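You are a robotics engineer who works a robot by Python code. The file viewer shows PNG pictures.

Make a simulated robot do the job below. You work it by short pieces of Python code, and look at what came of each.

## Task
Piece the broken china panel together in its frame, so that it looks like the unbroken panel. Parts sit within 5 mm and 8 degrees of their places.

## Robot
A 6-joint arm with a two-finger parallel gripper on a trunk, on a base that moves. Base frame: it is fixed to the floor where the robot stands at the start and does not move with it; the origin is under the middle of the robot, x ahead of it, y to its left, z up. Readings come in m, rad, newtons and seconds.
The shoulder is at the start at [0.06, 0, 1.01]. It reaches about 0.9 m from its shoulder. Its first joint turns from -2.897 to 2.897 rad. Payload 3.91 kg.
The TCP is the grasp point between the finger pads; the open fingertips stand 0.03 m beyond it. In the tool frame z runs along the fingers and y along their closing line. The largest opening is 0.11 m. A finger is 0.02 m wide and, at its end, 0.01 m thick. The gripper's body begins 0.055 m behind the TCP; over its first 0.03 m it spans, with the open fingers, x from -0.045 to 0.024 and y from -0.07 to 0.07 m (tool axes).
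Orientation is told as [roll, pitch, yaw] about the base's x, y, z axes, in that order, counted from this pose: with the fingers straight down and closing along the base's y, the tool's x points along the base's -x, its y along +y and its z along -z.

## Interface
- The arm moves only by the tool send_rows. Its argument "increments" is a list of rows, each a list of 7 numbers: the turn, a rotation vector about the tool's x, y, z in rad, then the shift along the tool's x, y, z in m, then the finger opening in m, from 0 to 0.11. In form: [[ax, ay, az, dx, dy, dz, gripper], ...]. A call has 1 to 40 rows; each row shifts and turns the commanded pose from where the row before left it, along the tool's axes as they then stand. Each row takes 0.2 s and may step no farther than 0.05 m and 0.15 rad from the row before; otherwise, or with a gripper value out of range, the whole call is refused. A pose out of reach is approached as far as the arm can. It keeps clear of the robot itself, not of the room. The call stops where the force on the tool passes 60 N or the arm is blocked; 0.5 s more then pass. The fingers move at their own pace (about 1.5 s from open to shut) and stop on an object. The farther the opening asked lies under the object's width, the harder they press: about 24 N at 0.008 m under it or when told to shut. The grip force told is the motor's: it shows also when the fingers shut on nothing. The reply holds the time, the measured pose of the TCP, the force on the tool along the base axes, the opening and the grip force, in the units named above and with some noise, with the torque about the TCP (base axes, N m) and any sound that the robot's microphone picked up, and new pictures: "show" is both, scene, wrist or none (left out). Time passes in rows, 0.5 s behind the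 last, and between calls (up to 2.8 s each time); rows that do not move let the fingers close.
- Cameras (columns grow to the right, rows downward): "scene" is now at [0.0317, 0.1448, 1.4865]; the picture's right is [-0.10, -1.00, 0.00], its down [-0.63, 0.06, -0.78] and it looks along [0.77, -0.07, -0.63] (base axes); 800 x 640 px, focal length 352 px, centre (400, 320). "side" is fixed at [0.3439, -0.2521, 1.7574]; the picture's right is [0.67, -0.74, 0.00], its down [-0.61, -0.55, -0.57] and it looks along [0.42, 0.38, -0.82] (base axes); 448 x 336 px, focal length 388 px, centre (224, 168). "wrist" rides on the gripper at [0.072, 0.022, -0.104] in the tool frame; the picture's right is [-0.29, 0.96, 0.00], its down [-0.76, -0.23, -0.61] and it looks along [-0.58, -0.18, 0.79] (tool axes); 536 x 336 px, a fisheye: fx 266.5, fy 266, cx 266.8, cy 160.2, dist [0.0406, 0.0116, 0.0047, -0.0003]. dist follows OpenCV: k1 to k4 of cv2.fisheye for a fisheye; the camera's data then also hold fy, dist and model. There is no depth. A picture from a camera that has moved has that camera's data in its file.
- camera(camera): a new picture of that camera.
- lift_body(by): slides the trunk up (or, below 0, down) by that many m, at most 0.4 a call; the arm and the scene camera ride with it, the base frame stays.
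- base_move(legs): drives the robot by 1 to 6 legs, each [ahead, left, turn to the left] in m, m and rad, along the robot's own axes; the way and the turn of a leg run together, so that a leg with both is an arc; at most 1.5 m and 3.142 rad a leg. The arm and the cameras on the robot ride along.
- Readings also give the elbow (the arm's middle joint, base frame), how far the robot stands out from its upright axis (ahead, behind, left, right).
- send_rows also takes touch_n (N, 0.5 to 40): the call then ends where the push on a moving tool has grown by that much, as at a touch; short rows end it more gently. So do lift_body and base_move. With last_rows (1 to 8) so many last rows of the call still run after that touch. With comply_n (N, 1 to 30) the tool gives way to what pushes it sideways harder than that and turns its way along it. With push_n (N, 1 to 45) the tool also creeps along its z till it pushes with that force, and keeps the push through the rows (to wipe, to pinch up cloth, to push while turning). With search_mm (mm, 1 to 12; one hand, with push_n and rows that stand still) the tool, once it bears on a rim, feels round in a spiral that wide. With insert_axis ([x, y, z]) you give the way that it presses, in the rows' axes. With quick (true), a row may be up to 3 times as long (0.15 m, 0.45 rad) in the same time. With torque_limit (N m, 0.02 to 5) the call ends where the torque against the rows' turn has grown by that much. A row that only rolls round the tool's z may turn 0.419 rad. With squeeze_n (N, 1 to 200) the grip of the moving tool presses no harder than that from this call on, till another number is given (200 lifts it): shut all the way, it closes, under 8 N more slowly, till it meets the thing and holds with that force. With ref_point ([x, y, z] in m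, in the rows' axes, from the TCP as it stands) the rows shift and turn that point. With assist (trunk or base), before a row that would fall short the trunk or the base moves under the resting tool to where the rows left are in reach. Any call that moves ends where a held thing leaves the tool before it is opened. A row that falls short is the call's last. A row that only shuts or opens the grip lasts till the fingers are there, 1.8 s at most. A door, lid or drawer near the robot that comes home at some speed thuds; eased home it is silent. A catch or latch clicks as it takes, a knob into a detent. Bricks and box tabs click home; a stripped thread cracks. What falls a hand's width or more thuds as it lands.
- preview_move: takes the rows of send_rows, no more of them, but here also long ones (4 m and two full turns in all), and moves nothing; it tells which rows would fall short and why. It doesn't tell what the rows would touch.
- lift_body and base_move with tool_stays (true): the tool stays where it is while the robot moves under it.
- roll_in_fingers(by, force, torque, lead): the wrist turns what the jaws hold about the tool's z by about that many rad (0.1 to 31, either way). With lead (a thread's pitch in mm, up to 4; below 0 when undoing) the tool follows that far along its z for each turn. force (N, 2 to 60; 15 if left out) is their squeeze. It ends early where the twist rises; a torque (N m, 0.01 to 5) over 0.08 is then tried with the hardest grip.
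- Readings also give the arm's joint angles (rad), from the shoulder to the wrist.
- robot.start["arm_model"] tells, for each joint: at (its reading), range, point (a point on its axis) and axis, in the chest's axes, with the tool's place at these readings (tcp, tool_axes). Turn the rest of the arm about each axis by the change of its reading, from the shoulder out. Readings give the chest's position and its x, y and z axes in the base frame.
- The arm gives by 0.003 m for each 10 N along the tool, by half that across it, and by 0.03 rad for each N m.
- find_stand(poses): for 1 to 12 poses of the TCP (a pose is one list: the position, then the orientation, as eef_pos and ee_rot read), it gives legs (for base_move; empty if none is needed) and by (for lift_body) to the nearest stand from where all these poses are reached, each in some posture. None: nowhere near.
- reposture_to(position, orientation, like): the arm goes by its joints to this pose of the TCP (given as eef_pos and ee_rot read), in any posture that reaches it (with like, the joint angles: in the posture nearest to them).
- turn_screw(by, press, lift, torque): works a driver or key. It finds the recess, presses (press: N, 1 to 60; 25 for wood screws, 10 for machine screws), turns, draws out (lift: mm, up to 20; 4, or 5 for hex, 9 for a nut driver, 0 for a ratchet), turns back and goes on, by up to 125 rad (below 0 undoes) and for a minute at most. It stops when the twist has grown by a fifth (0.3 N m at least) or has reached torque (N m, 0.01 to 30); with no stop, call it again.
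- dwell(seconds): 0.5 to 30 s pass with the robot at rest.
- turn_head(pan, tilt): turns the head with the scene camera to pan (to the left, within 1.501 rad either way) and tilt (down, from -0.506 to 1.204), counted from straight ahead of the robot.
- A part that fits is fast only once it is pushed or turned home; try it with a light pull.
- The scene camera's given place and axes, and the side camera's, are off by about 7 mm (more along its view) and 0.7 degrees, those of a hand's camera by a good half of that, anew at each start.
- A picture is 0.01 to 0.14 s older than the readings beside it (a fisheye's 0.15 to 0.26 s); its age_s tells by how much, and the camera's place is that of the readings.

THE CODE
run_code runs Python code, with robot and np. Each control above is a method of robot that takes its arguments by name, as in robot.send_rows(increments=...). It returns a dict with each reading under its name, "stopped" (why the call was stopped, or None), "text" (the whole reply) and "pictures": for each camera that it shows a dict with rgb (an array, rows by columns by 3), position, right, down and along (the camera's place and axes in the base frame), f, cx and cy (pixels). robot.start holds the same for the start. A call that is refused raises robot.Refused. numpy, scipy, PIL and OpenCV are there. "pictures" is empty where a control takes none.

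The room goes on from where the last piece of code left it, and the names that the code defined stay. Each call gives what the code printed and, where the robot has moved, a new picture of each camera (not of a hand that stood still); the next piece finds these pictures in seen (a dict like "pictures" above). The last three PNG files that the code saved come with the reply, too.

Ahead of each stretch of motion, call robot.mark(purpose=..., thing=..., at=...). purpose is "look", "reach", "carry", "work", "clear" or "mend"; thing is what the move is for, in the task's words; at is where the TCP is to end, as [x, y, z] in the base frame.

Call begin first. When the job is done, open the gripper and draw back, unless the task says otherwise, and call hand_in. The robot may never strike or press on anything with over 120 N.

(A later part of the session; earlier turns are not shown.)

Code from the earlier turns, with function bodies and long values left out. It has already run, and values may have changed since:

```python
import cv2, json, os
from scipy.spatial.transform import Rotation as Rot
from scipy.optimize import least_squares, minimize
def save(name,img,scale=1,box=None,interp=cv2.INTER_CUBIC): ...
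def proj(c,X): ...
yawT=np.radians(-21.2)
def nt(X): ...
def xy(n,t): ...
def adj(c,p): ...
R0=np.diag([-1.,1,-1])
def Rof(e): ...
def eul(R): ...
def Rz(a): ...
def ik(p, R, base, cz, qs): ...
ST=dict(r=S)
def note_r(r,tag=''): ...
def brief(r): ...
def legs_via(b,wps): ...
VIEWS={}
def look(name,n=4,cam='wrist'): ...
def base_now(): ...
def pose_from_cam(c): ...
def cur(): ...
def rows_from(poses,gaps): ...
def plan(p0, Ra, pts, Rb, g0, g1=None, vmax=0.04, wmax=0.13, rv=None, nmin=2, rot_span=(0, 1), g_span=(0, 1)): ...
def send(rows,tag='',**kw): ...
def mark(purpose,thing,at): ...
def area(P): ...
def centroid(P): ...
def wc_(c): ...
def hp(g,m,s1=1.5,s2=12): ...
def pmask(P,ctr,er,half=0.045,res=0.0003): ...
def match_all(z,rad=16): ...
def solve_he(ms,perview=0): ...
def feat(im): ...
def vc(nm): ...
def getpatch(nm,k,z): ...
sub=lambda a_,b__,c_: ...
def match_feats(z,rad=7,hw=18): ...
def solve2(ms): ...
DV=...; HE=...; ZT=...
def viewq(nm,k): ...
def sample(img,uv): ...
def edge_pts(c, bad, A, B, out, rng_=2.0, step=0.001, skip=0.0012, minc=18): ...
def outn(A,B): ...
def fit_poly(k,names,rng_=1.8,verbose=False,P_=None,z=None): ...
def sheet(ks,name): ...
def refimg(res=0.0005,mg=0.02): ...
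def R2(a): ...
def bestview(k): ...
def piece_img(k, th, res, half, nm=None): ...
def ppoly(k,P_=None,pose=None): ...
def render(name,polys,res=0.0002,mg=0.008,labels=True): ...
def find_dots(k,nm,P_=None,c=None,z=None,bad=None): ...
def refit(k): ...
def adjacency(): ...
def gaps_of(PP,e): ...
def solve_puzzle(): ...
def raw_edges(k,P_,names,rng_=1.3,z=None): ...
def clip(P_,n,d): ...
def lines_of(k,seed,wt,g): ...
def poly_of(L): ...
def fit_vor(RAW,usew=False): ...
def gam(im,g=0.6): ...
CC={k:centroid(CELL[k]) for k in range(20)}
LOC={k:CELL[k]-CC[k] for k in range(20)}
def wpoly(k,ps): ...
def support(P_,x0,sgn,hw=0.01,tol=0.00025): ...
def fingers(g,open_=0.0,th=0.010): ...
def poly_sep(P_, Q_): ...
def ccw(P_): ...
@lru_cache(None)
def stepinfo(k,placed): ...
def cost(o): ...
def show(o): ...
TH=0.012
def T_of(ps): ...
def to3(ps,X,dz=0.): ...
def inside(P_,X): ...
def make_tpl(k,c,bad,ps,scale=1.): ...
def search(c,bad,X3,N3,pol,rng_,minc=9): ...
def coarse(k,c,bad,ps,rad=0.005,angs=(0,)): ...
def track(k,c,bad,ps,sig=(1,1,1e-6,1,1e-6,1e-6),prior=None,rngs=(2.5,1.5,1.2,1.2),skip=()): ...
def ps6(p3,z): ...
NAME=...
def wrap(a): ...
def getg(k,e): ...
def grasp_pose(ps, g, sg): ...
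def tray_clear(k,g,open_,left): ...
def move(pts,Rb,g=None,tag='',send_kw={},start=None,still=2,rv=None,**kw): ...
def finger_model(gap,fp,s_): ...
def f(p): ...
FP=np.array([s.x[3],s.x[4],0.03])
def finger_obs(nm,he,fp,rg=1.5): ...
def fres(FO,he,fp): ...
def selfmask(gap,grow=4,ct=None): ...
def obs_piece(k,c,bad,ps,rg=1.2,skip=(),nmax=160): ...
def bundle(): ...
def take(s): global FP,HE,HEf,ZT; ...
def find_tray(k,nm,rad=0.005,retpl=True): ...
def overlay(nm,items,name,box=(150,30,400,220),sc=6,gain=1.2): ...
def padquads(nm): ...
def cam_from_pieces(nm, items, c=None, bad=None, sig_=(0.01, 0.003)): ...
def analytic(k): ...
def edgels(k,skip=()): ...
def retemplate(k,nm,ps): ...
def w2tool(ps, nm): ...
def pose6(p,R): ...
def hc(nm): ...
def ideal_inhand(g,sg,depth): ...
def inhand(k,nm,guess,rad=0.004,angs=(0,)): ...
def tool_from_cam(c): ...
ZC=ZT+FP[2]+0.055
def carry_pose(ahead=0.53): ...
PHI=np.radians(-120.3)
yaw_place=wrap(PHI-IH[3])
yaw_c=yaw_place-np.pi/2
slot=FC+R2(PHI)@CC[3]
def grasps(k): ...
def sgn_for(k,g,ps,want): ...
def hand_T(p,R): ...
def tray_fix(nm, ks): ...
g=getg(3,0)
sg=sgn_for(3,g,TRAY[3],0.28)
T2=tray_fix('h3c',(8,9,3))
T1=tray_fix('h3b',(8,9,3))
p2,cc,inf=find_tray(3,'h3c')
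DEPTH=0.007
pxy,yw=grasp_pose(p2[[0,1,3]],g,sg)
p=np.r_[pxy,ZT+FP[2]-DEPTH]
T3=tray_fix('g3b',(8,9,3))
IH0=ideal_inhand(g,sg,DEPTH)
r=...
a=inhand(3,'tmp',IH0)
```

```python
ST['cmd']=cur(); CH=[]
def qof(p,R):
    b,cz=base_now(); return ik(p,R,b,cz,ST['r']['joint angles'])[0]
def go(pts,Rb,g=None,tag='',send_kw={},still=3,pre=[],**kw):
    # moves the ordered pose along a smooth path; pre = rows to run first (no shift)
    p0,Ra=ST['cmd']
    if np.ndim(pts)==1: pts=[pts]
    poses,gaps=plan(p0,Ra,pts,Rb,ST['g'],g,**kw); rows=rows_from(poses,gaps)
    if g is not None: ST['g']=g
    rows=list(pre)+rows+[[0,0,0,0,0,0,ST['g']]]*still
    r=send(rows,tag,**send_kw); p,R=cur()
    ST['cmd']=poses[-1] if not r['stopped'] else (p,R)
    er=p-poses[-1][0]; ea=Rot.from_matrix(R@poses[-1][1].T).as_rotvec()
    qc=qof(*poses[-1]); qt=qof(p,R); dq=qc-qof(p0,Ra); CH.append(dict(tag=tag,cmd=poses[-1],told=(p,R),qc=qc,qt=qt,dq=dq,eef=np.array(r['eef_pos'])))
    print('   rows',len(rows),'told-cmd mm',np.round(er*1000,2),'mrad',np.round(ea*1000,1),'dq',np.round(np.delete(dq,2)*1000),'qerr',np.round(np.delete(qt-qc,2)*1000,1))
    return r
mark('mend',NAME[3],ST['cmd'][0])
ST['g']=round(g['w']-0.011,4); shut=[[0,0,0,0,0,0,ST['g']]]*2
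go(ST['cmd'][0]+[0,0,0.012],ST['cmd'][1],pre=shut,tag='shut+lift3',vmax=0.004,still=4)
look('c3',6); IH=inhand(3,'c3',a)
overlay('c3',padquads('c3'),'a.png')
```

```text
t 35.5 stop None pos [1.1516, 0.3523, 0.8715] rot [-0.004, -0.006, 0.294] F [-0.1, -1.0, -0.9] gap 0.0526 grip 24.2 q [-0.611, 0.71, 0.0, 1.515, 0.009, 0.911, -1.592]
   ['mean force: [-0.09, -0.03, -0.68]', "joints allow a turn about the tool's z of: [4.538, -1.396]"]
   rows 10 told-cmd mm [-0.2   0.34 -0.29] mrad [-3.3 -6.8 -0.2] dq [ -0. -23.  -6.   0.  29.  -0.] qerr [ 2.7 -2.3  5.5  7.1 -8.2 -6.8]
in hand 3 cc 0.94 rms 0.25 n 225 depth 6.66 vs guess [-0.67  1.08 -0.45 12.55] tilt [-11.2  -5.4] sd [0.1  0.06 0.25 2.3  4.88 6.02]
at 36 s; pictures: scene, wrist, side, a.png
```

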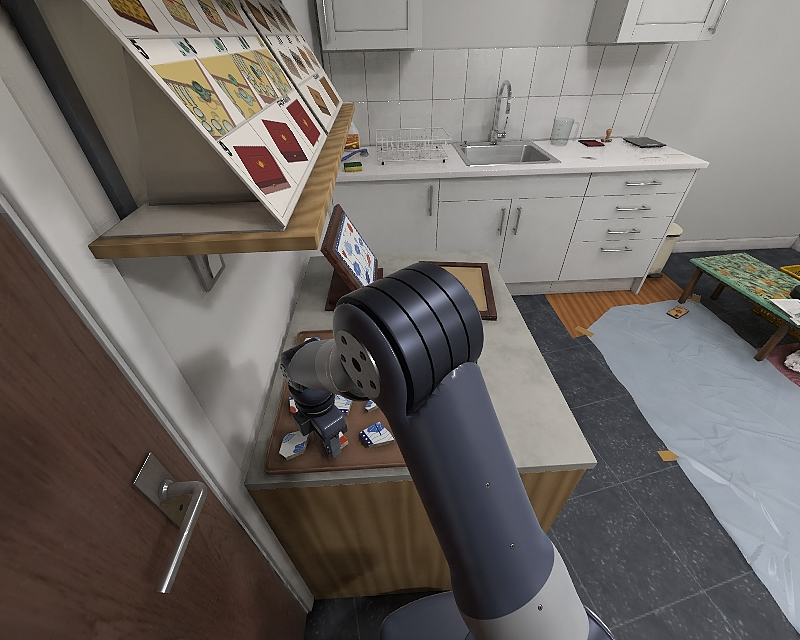

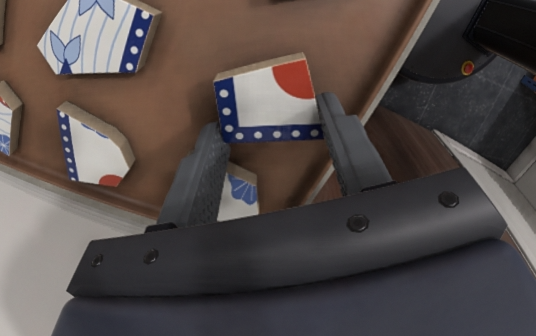

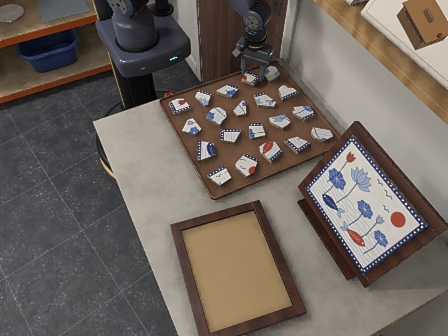

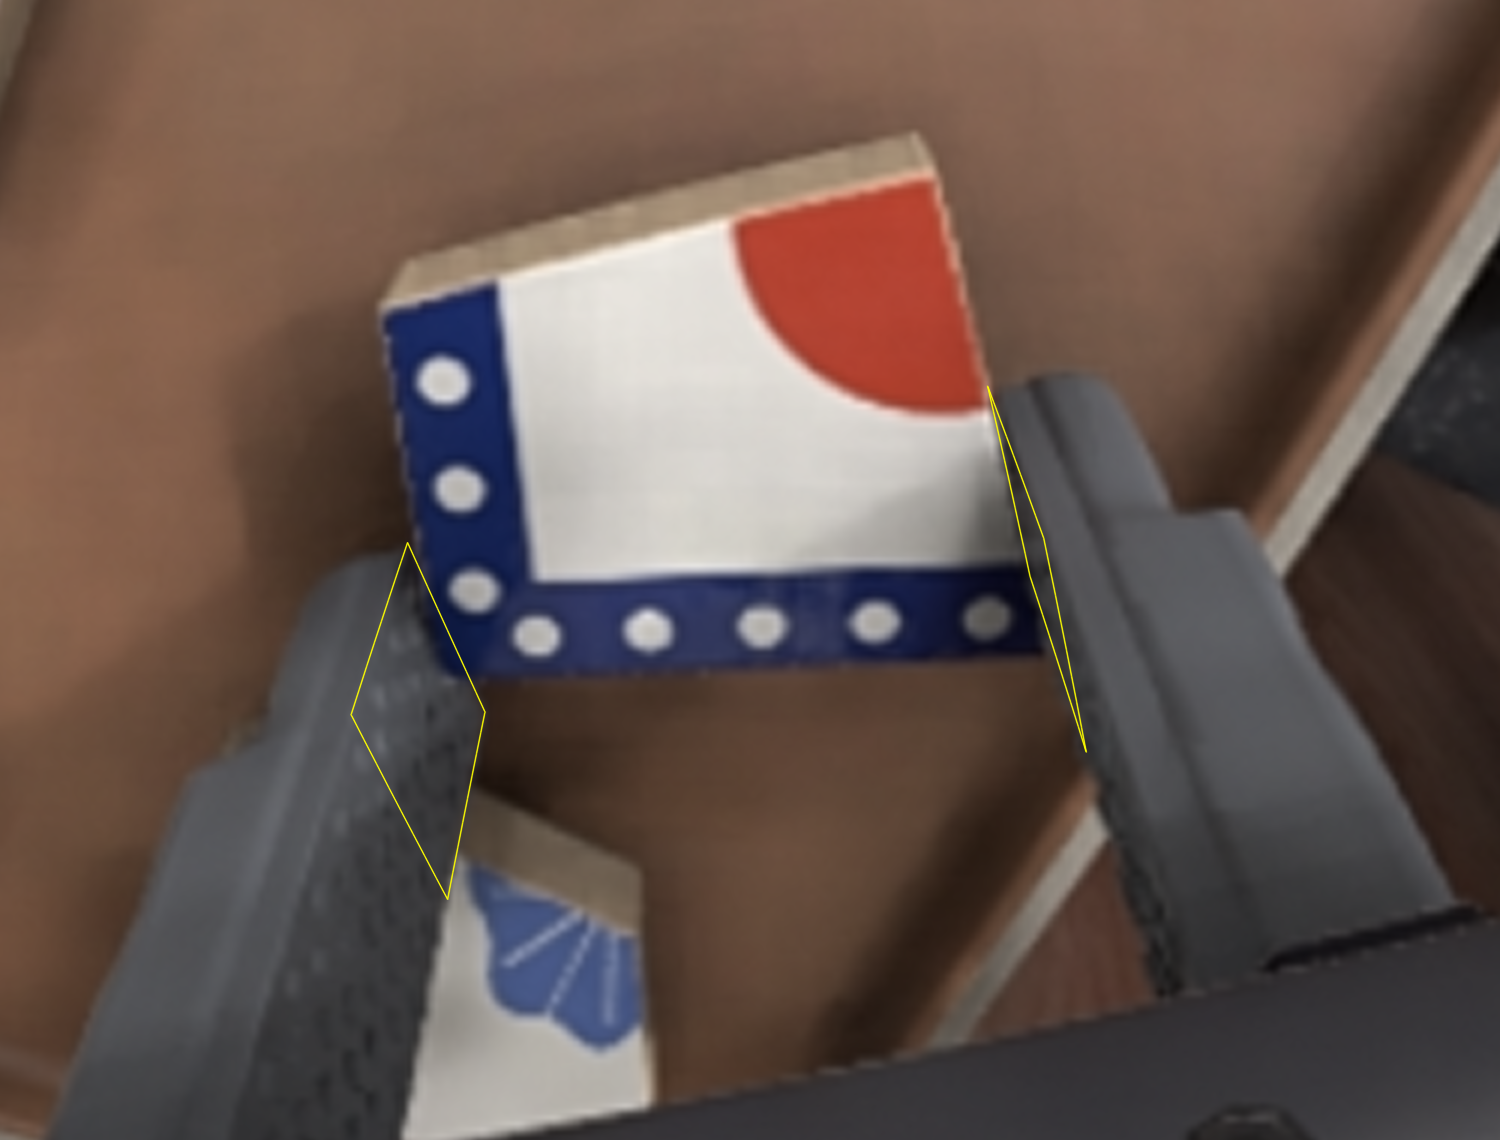

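```python
p0,Ra=ST['cmd']; pc=carry_pose()
mark('carry',NAME[3],np.r_[slot,ZT+FP[2]])
yc=eul(Ra)[2]+0.6*wrap(yaw_c-eul(Ra)[2])
r=go([p0+[0,0,0.05],pc],Rof([0,0,yc]),tag='carry3',rot_span=(0.05,1),still=0,vmax=0.035)
look('l3',4); IH2=inhand(3,'l3',IH)
def drive(wps,tag):
    b0,cz0=base_now(); r0=ST['r']['robot x, y, heading']; legs=legs_via(b0,wps)
    r=note_r(robot.base_move(legs=legs),tag); b1,cz1=base_now()
    print('drive',np.round(legs,3).tolist(),'t',r['time'],r['stopped'],[l for l in r['text'].split('\n') if 'cut' in l or 'bump' in l or 'sound' in l],'at',nt(b1),round(np.degrees(b1[2]-yawT),1),'gap',r['finger_gap'],r['grip_force'])
    ST['cmd']=cur(); return r
if not r['stopped'] and abs(IH2[4]-IH[4])+abs(IH2[5]-IH[5])<0.03:
    drive([(0.42,1.175,-np.pi/2),(0.06,0.806,0),(0.07,0.38,0)],'to front')
    look('f3',4); IH2=inhand(3,'f3',IH)
```

```text
t 38.9 stop None pos [0.866, 0.3554, 0.9226] rot [0.004, -0.005, -0.992] F [0.1, 0.4, 0.1] gap 0.0526 grip 24.3 q [0.005, 0.637, 0.0, 1.45, 0.009, 1.054, -0.923]
   ["joints allow a turn about the tool's z of: [3.84, -2.094]"]
   rows 14 told-cmd mm [-1.67  2.67  1.37] mrad [-1.1 -7.2 -0.2] dq [615. -73. -62.   0. 133. 669.] qerr [  8.4  -6.    5.2   8.3   2.1 -12.3]
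in hand 3 cc 0.95 rms 0.24 n 225 depth 6.71 vs guess [-0.01 -0.    0.05 -0.63] tilt [-12.1  -6.4] sd [0.1  0.06 0.25 2.28 4.75 6.02]
drive [[-0.005, -0.242, -0.036], [0.007, -0.573, 1.571], [0.01, -0.426, 0.0]] t 46.9 None ['cut short: leg 2'] at [0.103 0.376] 2.7 gap 0.0526 24.0
in hand 3 cc 0.87 rms 0.25 n 225 depth 6.71 vs guess [ 0.    0.    0.05 -0.88] tilt [-11.2  -7.1] sd [0.1  0.06 0.25 2.3  4.91 6.03]
at 47 s; pictures: scene, wrist, side
```

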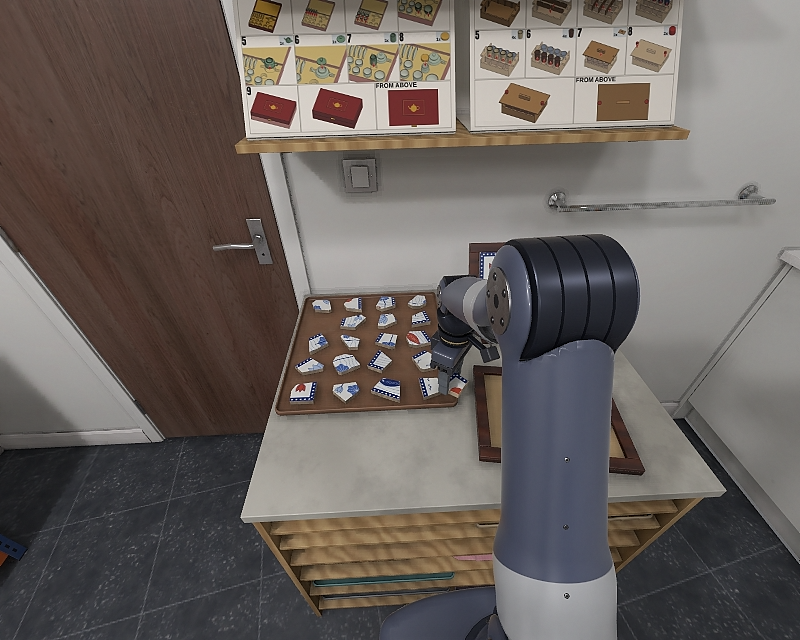

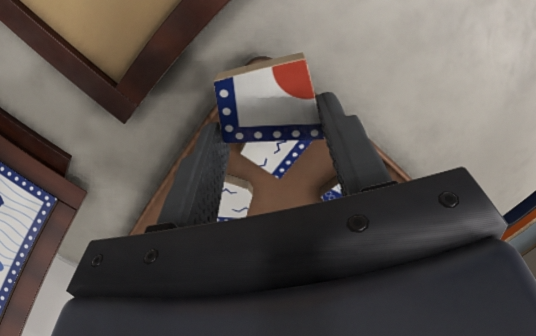

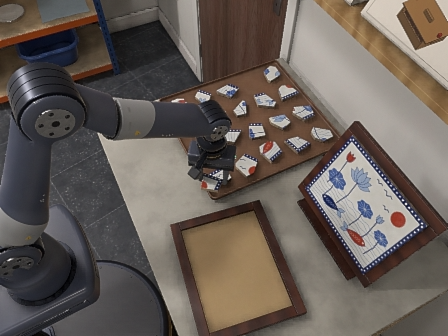

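```python
mark('carry',NAME[3],np.r_[slot,ZT+FP[2]])
p=np.r_[xy(0.585,0.19),ZC+0.01]
r=go(p,Rof([0,0,yaw_place]),tag='over frame',vmax=0.035)
look('fa',8); save('a.png',VIEWS['fa']['rgb']*1.3,3,(0,0,536,240))
```

```text
t 50.1 stop None pos [0.6157, -0.0349, 0.9298] rot [0.0, -0.002, -0.278] F [0.4, -0.6, -0.3] gap 0.0526 grip 24.3 q [0.468, 0.609, 0.0, 1.47, 0.002, 1.061, -0.515]
   ['mean force: [-0.15, -0.02, -0.74]', "joints allow a turn about the tool's z of: [3.491, -2.443]"]
   rows 12 told-cmd mm [ 0.99 -0.44 -0.48] mrad [ 0.  -1.4  1.4] dq [462. -31.  21.  -8.  11. 408.] qerr [-0.4  2.6 -2.5  1.2 -1.  -1.6]
at 50 s; pictures: scene, wrist, side, a.png
```

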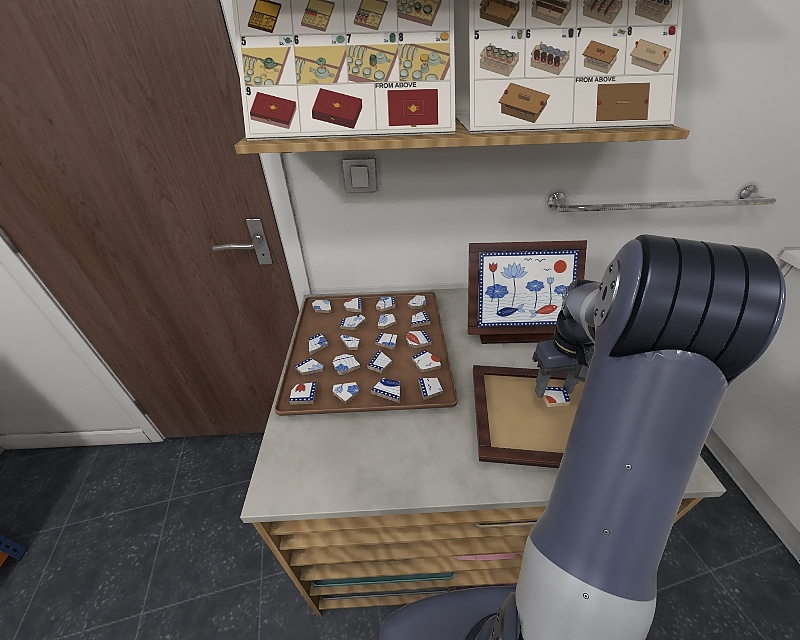

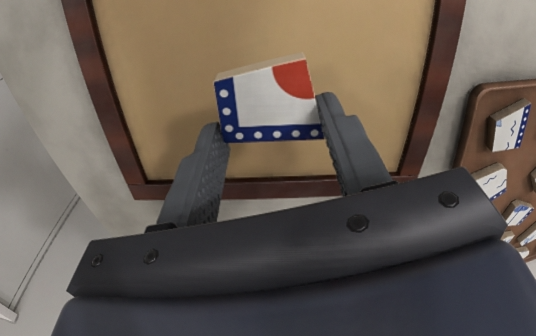

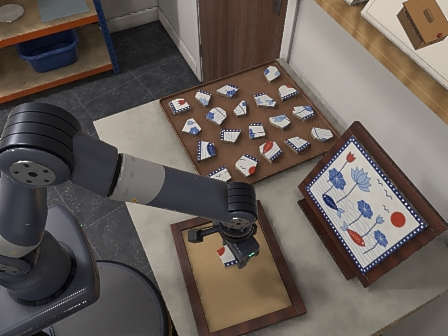

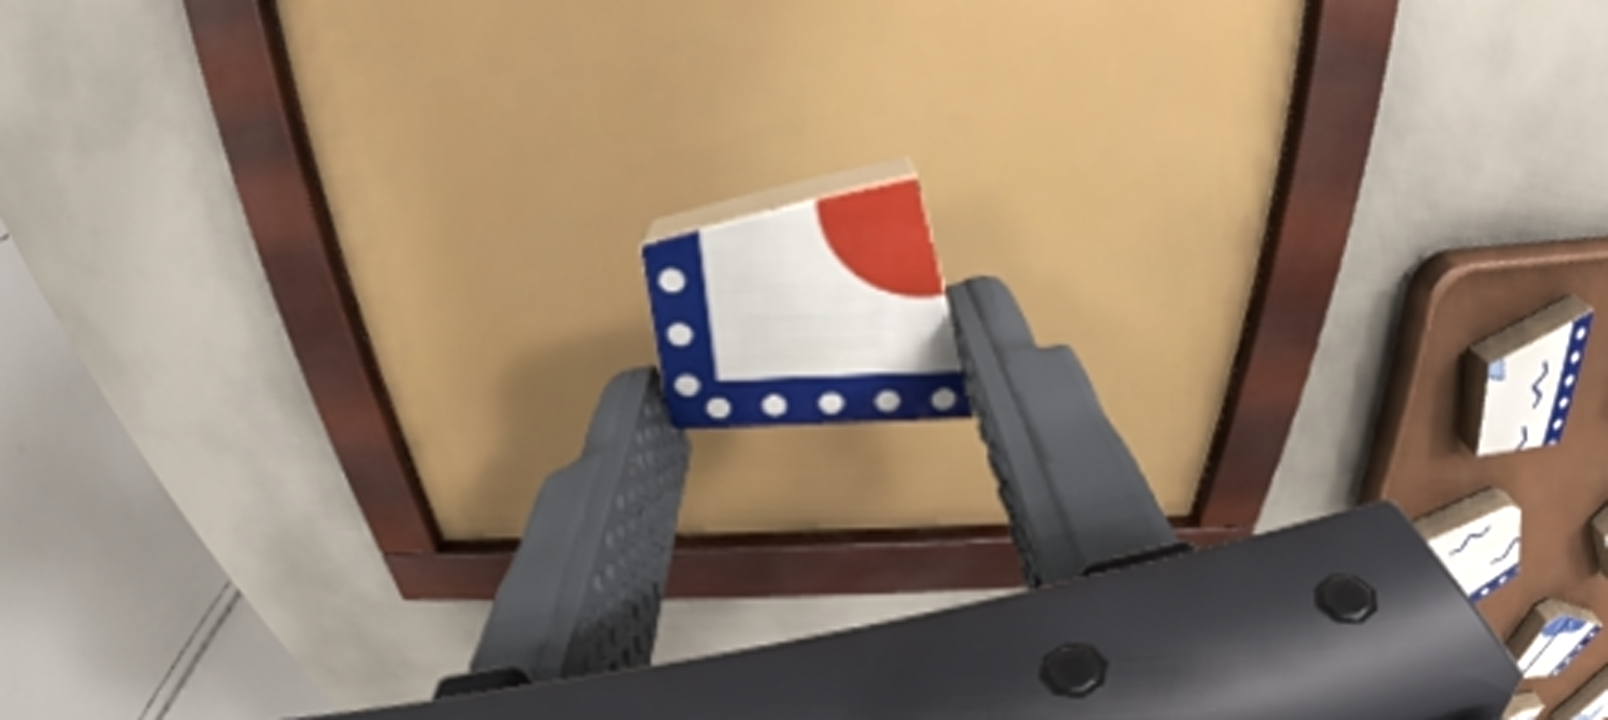

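```python
FR=dict(x=0.612,y=-0.037,phi=PHI,A=0.1315,B=0.1015,rw=0.025,zb=0.829,zr=0.835)
FK=list(FR)
SIDES={'R':np.array([1.,0]),'T':np.array([0,1.]),'L':np.array([-1.,0]),'B':np.array([0,-1.])}
def frame_edgels(F,campos,step=0.003):
    # rows: side normal (2), along (1), kind ; kind 0 foot of inner wall, 1 top of a hidden inner wall, 2 top of a seen inner wall, 3 outer top edge
    cp=(campos[:2]-[F['x'],F['y']])@R2(F['phi']); E=[]
    for n in SIDES.values():
        h_,L=(F['A'],F['B']) if n[0] else (F['B'],F['A']); s_=np.arange(-L+0.003,L-0.002,step); slope=(h_-cp@n)/(campos[2]-F['zb'])
        kinds=([0] if slope>0.02 else [1] if slope<-0.02 else [])+([2] if slope>0.4 else [])+([3] if slope>-0.08 else [])
        for kd in kinds: E.append(np.c_[np.tile(n,(len(s_),1)),s_,np.full(len(s_),kd)])
    return np.concatenate(E)
def frame_pts(F,E):
    n=E[:,:2]; kd=E[:,3]; h_=np.where(n[:,0]!=0,F['A'],F['B'])+(kd==3)*F['rw']; t_=np.c_[-n[:,1],n[:,0]]; R=R2(F['phi'])
    X=np.c_[(n*h_[:,None]+t_*E[:,2:3])@R.T+[F['x'],F['y']],np.where(kd==0,F['zb'],F['zr'])]
    return X,np.c_[n@R.T,np.zeros(len(n))],np.where(kd<=1,-1.,1.)
def prism_mask(c,k,ps,grow=3):
    m=np.zeros(c['rgb'].shape[:2],np.uint8); P_=np.concatenate([np.linspace(a,b_,4) for a,b_ in zip(LOC[k],np.roll(LOC[k],-1,0))])
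    cv2.fillConvexPoly(m,cv2.convexHull(np.round(proj(c,np.r_[to3(ps,P_),to3(ps,P_,-TH)])).astype(np.int32)),1)
    return cv2.dilate(m,np.ones((2*grow+1,2*grow+1),np.uint8))>0 if grow else m>0
def frame_obs(F,c,bad,rg):
    E=frame_edgels(F,c['position']); X,N,pol=frame_pts(F,E)
    front=((X-c['position'])@c['along'])>0.02; E,X,N,pol=E[front],X[front],N[front],pol[front]
    uv,nr,w=search(c,bad,X,N,pol,rg,minc=4); w=np.minimum(w*1.5,1); m=w>0
    return E[m],uv[m],nr[m],w[m]
BADV={'fa':selfmask(0.0526,2)|prism_mask(hc('fa'),3,IH),'f3':selfmask(0.0526,2)|prism_mask(hc('f3'),3,IH),'w0':selfmask(0.11,2)}
def fit_frame(names,rgs=(6,3,2,1.5),sg_=(0.0015,0.0008),zb_prior=None):
    global FR
    for nm in names: DV.setdefault(nm,np.zeros(6))
    for rg in rgs:
        O={nm:frame_obs(FR,vc(nm),BADV[nm],rg) for nm in names}
        def f(p):
            F=dict(zip(FK,p[:8])); r=[]
            for i,nm in enumerate(names):
                E,uv,nr,w=O[nm]; d=p[8+6*i:14+6*i]; r.append(((proj(adj(adj(VIEWS[nm],HE),d),frame_pts(F,E)[0])-uv)*nr).sum(1)*w/(0.25*rg)); r.append(np.r_[d[:3]/sg_[0],d[3:]/sg_[1]]*2)
            if zb_prior: r.append([(F['zb']-zb_prior[0])/zb_prior[1]])
            return np.concatenate(r)
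        s=least_squares(f,np.r_[[FR[k] for k in FK],np.concatenate([DV[nm] for nm in names])],loss='soft_l1',x_scale=0.001)
        FR=dict(zip(FK,s.x[:8]))
        for i,nm in enumerate(names): DV[nm]=s.x[8+6*i:14+6*i].copy()
    sd=np.sqrt(np.diag(np.linalg.inv(s.jac.T@s.jac)))
    print({k:'%.4f+-%.4f'%(FR[k],sd[i]) for i,k in enumerate(FK)},{nm:(len(O[nm][0]),np.round(DV[nm]*1000,1).tolist()) for nm in names},np.median(abs(s.fun))*0.25*rg)
fit_frame(['fa','f3','w0'])
def frame_items():
    R=R2(FR['phi']); o=[]
    for a_,b_,z,col in[(FR['A'],FR['B'],FR['zb'],(0,255,0)),(FR['A'],FR['B'],FR['zr'],(0,255,255)),(FR['A']+FR['rw'],FR['B']+FR['rw'],FR['zr'],(0,255,255))]:
        P_=np.array([[a_,b_],[-a_,b_],[-a_,-b_],[a_,-b_]]); P_=np.concatenate([np.linspace(u,v,6,endpoint=False) for u,v in zip(P_,np.roll(P_,-1,0))])
        o.append((np.c_[P_@R.T+[FR['x'],FR['y']],np.full(len(P_),z)],col))
    return o
overlay('fa',frame_items(),'a.png',(50,0,480,215),4,1.5)
```

```text
{'x': '0.6135+-0.0007', 'y': '-0.0362+-0.0007', 'phi': '-2.0955+-0.0009', 'A': '0.1306+-0.0005', 'B': '0.1005+-0.0004', 'rw': '0.0232+-0.0001', 'zb': '0.8331+-0.0009', 'zr': '0.8408+-0.0009'} {'fa': (439, [0.3, 1.5, 0.8, -0.0, -0.1, -0.2]), 'f3': (141, [0.4, 0.4, 0.1, -0.4, -0.4, 0.4]), 'w0': (208, [-0.3, 3.6, 0.3, 0.3, 0.3, -0.3])} 0.1203677848336663
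at 50 s; pictures: a.png
```

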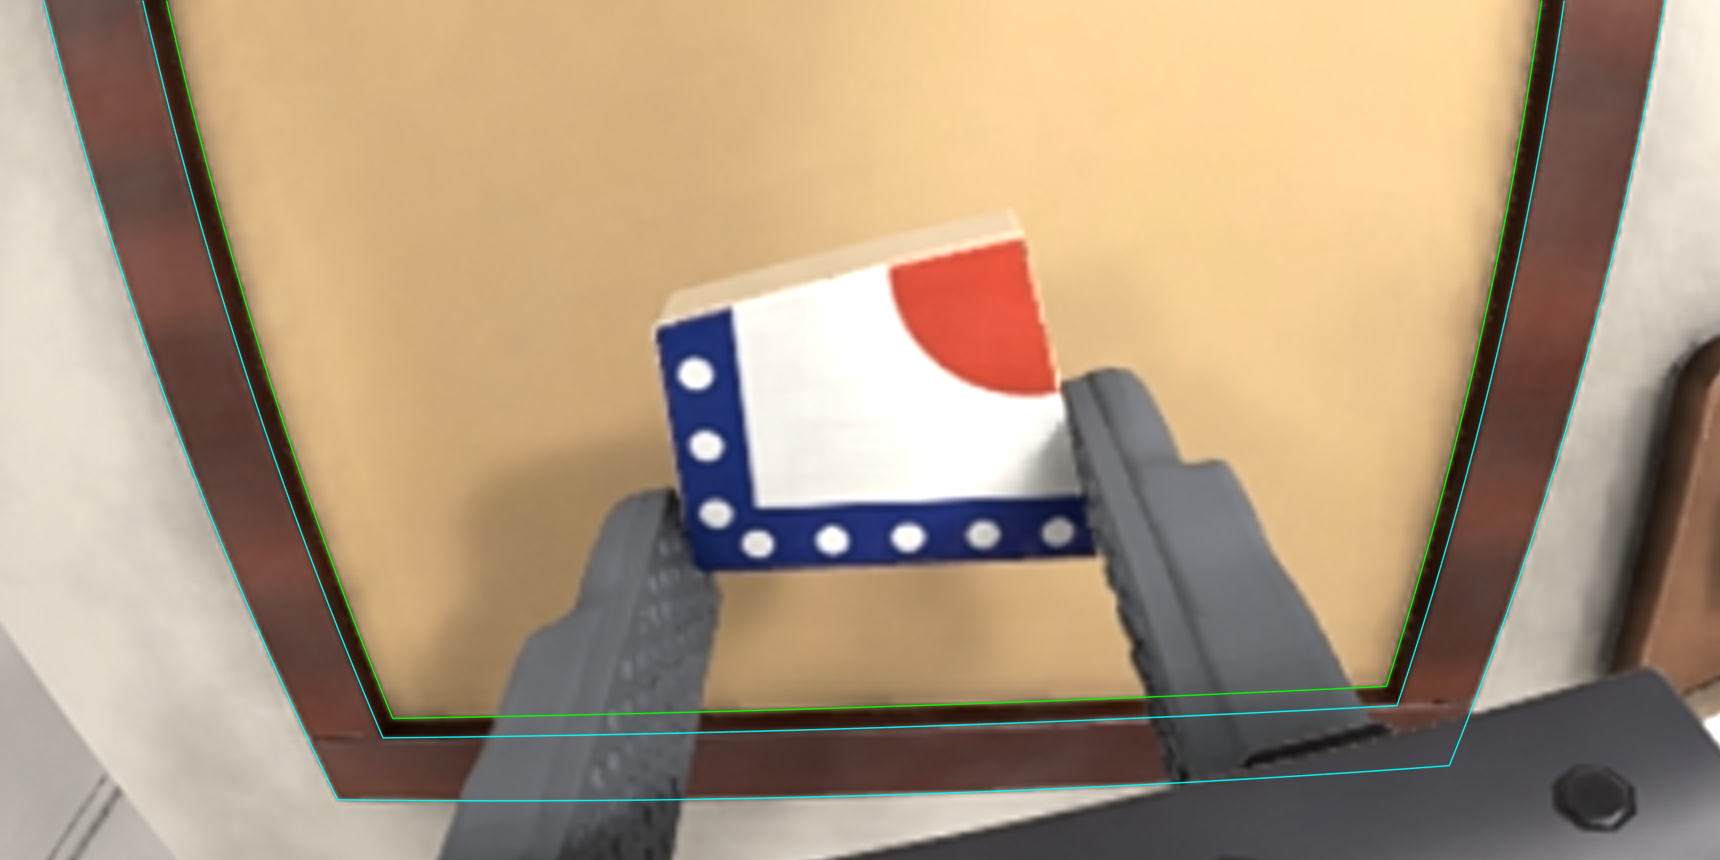

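```python
def pan2w(a):
    # panel pose (a,b,theta) + height of the shard's top over the bed -> world pose6
    return np.r_[R2(FR['phi'])@a[:2]+[FR['x'],FR['y']],FR['zb']+a[3],a[2]+FR['phi'],0,0]
def w2pan(ps):
    return np.r_[(ps[:2]-[FR['x'],FR['y']])@R2(FR['phi']),wrap(ps[3]-FR['phi']),ps[2]-FR['zb']]
def tool_for(ps,ih):
    # TCP pose (upright) that puts the held shard at ps
    yw=ps[3]-ih[3]; return ps[:3]-Rz(yw)@ih[:3],Rof([0,0,yw])
def held_world(T,ih):
    q,Rq=T_of(ih); Rh=T[1]@R0; return pose6(T[0]+Rh@q,Rh@Rq)
IH=IH2.copy()
tgt=np.r_[CC[3]+[-0.004,-0.004],0,TH+0.0077+0.007]
p,R=tool_for(pan2w(tgt),IH)
r=go([p+[0,0,0.035],p],R,tag='hover slot3',vmax=0.025,still=4)
look('fb',8); BADV['fb']=selfmask(0.0526,2)|prism_mask(hc('fb'),3,IH); fit_frame(['fa','f3','w0','fb'],rgs=(4,2,1.5))
IH=inhand(3,'fb',IH); T=tool_from_cam(vc('fb')); print(np.round((w2pan(held_world(T,IH))-np.r_[CC[3],0,TH])*1000,2),np.round((T[0]-ST['cmd'][0])*1000,2))
overlay('fb',frame_items(),'a.png',(150,0,480,215),5,1.5)
```

```text
t 52.6 stop None pos [0.642, -0.1672, 0.8772] rot [0.002, -0.002, -0.278] F [0.4, -0.5, -0.6] gap 0.0526 grip 24.1 q [0.593, 0.963, 0.0, 1.011, 0.002, 1.166, -0.642]
   ['mean force: [-0.44, -0.05, -0.48]', "joints allow a turn about the tool's z of: [3.491, -2.269]"]
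   rows 12 told-cmd mm [ 2.95 -0.63 -3.31] mrad [ 0.  -1.6  6.4] dq [ 130.  352. -458.    0.  107. -125.] qerr [-2.9 10.1 -8.5  1.4 -2.5 -4. ]
{'x': '0.6133+-0.0007', 'y': '-0.0364+-0.0006', 'phi': '-2.0955+-0.0008', 'A': '0.1306+-0.0004', 'B': '0.1005+-0.0005', 'rw': '0.0232+-0.0001', 'zb': '0.8335+-0.0009', 'zr': '0.8413+-0.0008'} {'fa': (440, [0.2, 1.3, 0.6, -0.2, 0.1, -0.6]), 'f3': (141, [0.4, 0.2, 0.0, -0.7, -0.3, 0.2]), 'w0': (208, [-0.5, 3.1, 0.3, 0.2, 0.5, -0.6]), 'fb': (205, [-0.2, 2.0, 1.6, 0.4, -1.8, 0.9])} 0.12394741440729144
in hand 3 cc 0.95 rms 0.25 n 225 depth 6.65 vs guess [-0.01 -0.01 -0.06  0.49] tilt [-12.   -6.8] sd [0.1  0.06 0.25 2.28 4.79 6.02]
[-5.88 -1.91  6.84  9.07] [ 2.62  0.36 -5.11]
at 53 s; pictures: scene, wrist, side, a.png
```

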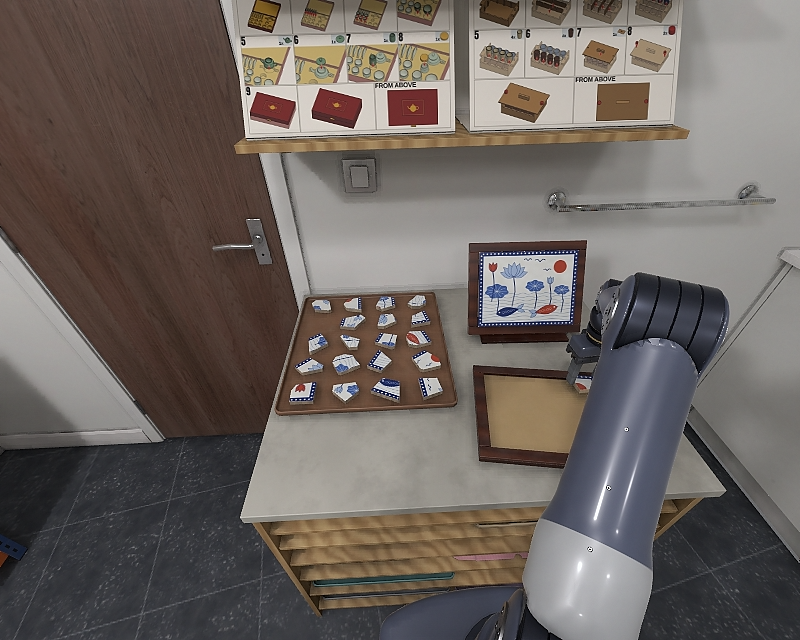

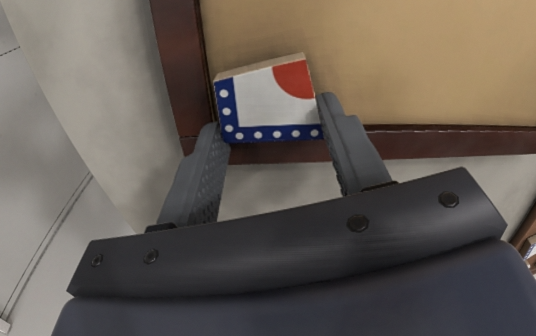

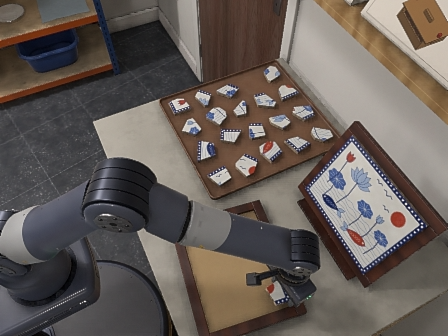

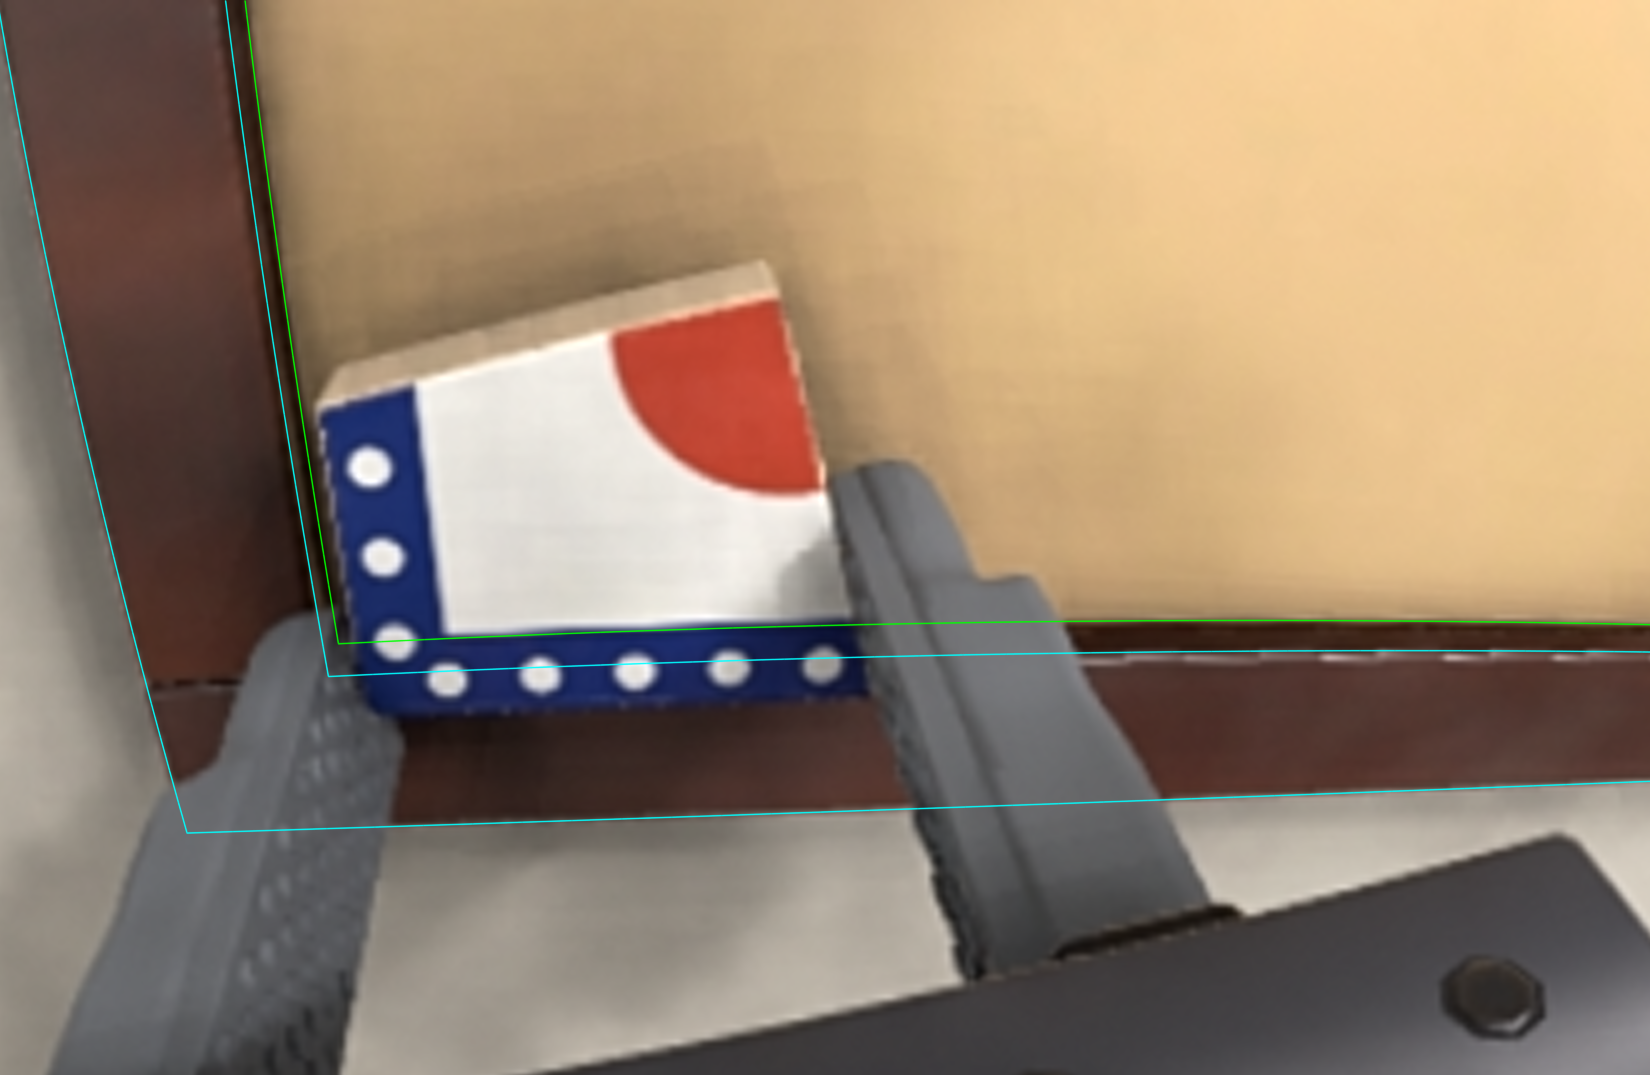

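```python
def step_to(tgt,T,ih,tag,vmax=0.003,touch=4,still=4,gain=1.,level=False,via=None,**kw):
    # shifts the ordered pose by what the picture shows to be missing
    hw=held_world(T,ih); tw=pan2w(tgt); dth=wrap(tw[3]-hw[3]); p0,Ra=ST['cmd']
    pn=tw[:3]+Rz(dth)@(T[0]-hw[:3]); d=(pn-T[0])*gain
    print('step mm',np.round(d*1000,2),'mrad %.1f'%(dth*1000))
    pts=[p0+d] if via is None else [p0+d*np.array(via),p0+d]
    return go(pts,Rz(dth)@Ra,tag=tag,vmax=vmax,still=still,send_kw=dict(touch_n=touch) if touch else {},**kw)
def locate(nm,k,ih,placed={},rgs=(3,2,1.5),sg_=(0.0015,0.0008)):
    c0=adj(VIEWS[nm],HE); bad=selfmask(VIEWS[nm]['gap'],2)
    if ih is not None: bad=bad|prism_mask(hc(nm),k,ih,2)
    d=np.zeros(6)
    for rg in rgs:
        c=adj(c0,d); E,uv,nr,w=frame_obs(FR,c,bad,rg); X=frame_pts(FR,E)[0]
        s=least_squares(lambda p:np.r_[((proj(adj(c0,p),X)-uv)*nr).sum(1)*w/(0.3*rg),p[:3]/sg_[0]*2,p[3:]/sg_[1]*2],d,loss='soft_l1',x_scale=0.001); d=s.x
    DV[nm]=d; BADV[nm]=bad; return tool_from_cam(vc(nm))
def report(nm,k,T,ih):
    e=(w2pan(held_world(T,ih))-np.r_[CC[k],0,TH])*1000; told=pose_from_cam(VIEWS[nm]); e2=(w2pan(held_world(told,ih))-np.r_[CC[k],0,TH])*1000
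    print('held: off a,b,mrad,height',np.round(e,2),'by told pose',np.round(e2,2),'true-cmd',np.round((T[0]-ST['cmd'][0])*1000,2),'tilt',np.round(eul(T[1])[:2]*1000,1)); return e
r=step_to(np.r_[CC[3]+[-0.001,-0.001],0,TH+0.0045],T,IH,'in3')
look('fc',8); IH=inhand(3,'fc',IH); T=locate('fc',3,IH); report('fc',3,T,IH)
overlay('fc',frame_items(),'a.png',(150,0,480,215),5,1.5)
```

```text
step mm [-1.7  -4.74 -4.57] mrad -6.8
t 54.2 stop None pos [0.6389, -0.1716, 0.8759] rot [0.0, -0.001, -0.285] F [-0.2, 0.3, -1.6] gap 0.0526 grip 24.0 q [0.604, 0.97, 0.0, 1.005, 0.002, 1.164, -0.642]
   ['mean force: [0.02, 0.02, -0.7]', "joints allow a turn about the tool's z of: [3.665, -2.269]"]
   rows 7 told-cmd mm [ 0.01  0.92 -1.21] mrad [ 1.7 -1.5  2.8] dq [  7.  14. -11.   0.  -2.  -0.] qerr [-0.2  0.1  4.   2.4 -3.6 -3.6]
in hand 3 cc 0.95 rms 0.24 n 225 depth 6.66 vs guess [-0.    0.    0.01  0.04] tilt [-11.9  -6.9] sd [0.1  0.06 0.25 2.27 4.78 6.  ]
held: off a,b,mrad,height [-0.46 -3.55 -2.86  7.18] by told pose [-0.2  -3.57 -3.54  8.42] true-cmd [ 0.15  1.14 -2.45] tilt [ 2.6 -1.3]
at 54 s; pictures: scene, wrist, side, a.png
```

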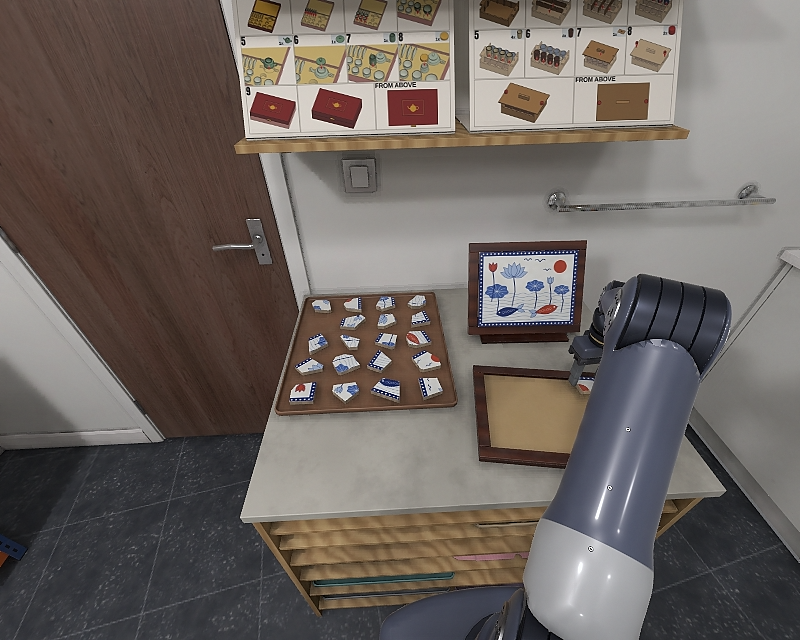

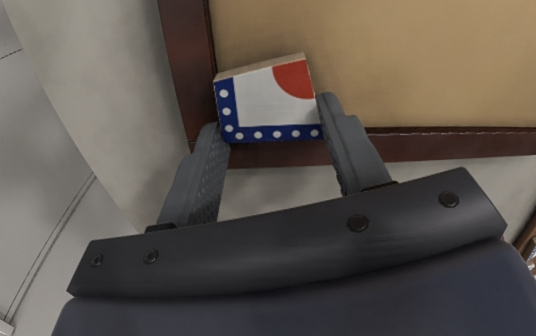

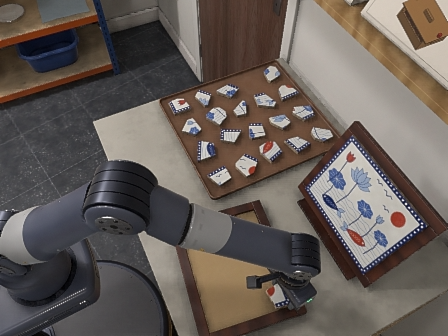

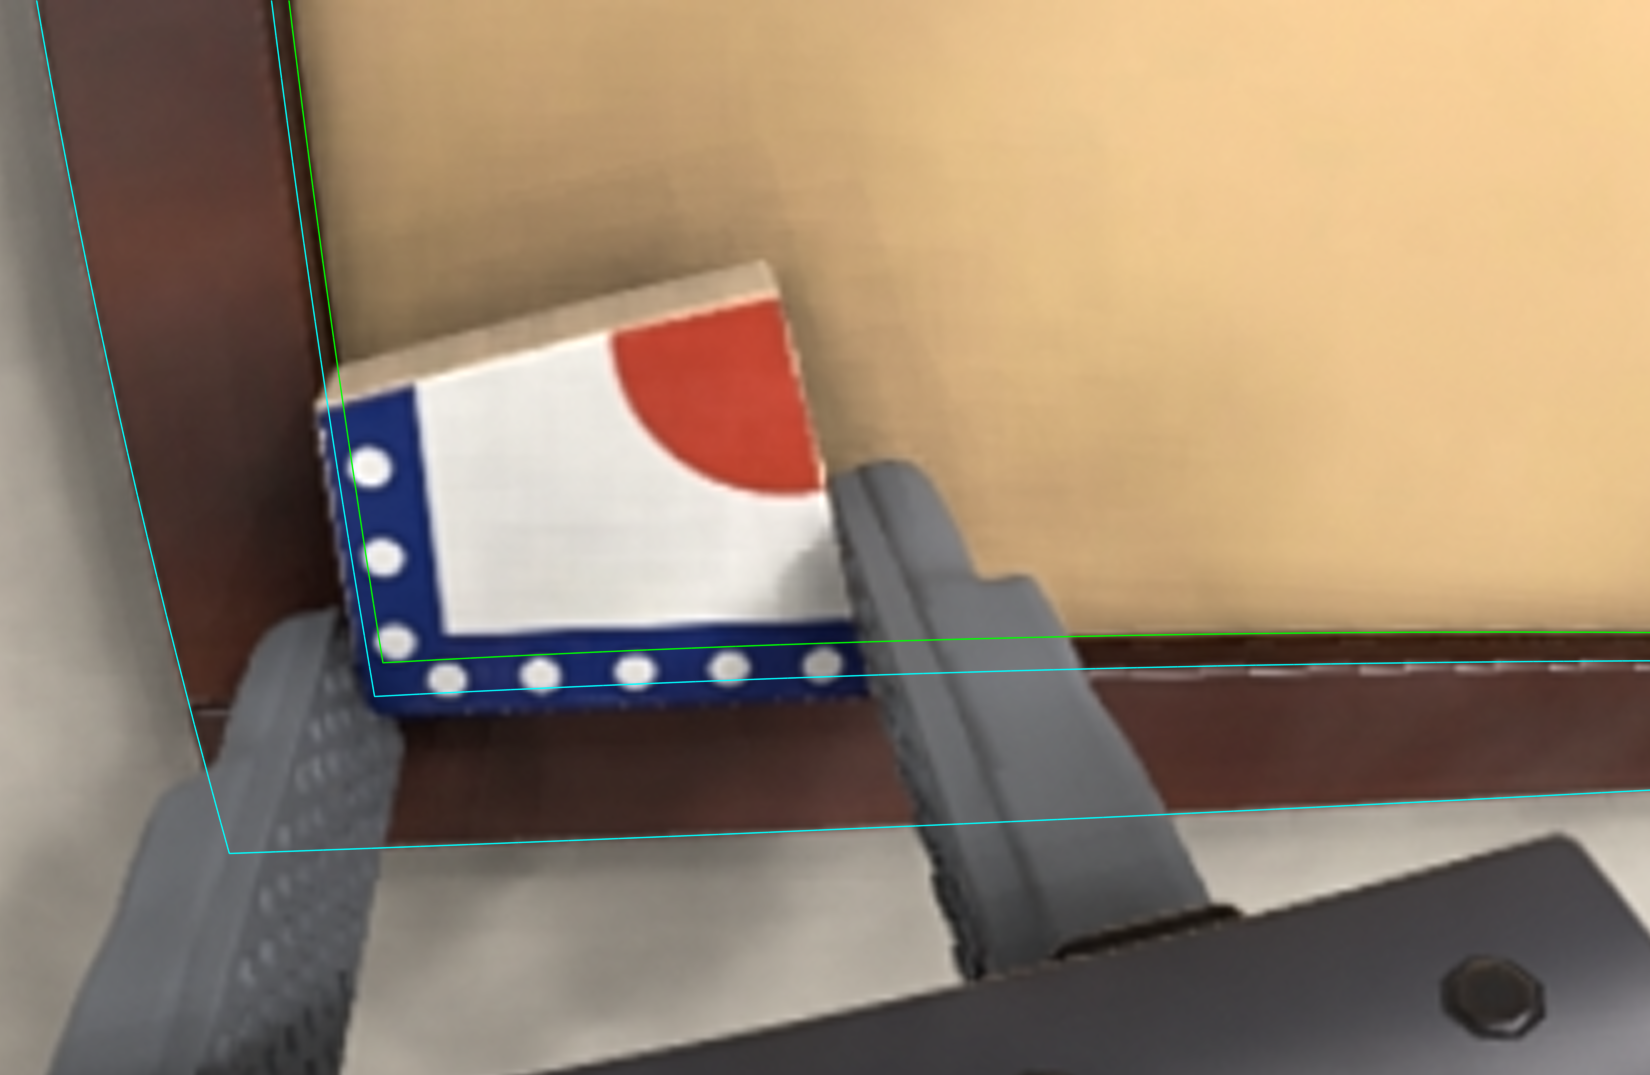

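```python
r=step_to(np.r_[CC[3]+[0.0005,0.0005],0,TH+0.0040],T,IH,'in3b',via=[0,0,1],vmax=0.002,touch=3)
look('fd',8); IH=inhand(3,'fd',IH); T=locate('fd',3,IH); report('fd',3,T,IH)
overlay('fd',frame_items(),'a.png',(150,0,480,215),5,1.5)
```

```text
step mm [ 3.04 -2.83 -3.18] mrad 2.9
t 56.0 stop None pos [0.6428, -0.1744, 0.8708] rot [0.0, -0.001, -0.285] F [-0.5, -0.4, -1.0] gap 0.0526 grip 24.6 q [0.602, 0.99, 0.0, 0.979, 0.002, 1.171, -0.642]
   ['mean force: [0.0, -0.01, -0.58]', "joints allow a turn about the tool's z of: [3.665, -2.269]"]
   rows 8 told-cmd mm [ 1.63 -0.24 -1.26] mrad [ 1.4 -0.9  0.5] dq [ -1.  15. -19.   0.   4.  -2.] qerr [-1.4  5.2 -6.   1.7  1.4  0.2]
in hand 3 cc 0.96 rms 0.24 n 225 depth 6.64 vs guess [ 0.01 -0.01 -0.02  0.04] tilt [-11.8  -7. ] sd [0.1  0.06 0.25 2.28 4.8  5.99]
held: off a,b,mrad,height [ 1.14  1.75 -2.93  4.  ] by told pose [ 0.94  2.47 -2.88  5.18] true-cmd [ 0.9  -0.06 -2.44] tilt [ 2.1 -0.8]
at 56 s; pictures: scene, wrist, side, a.png
```

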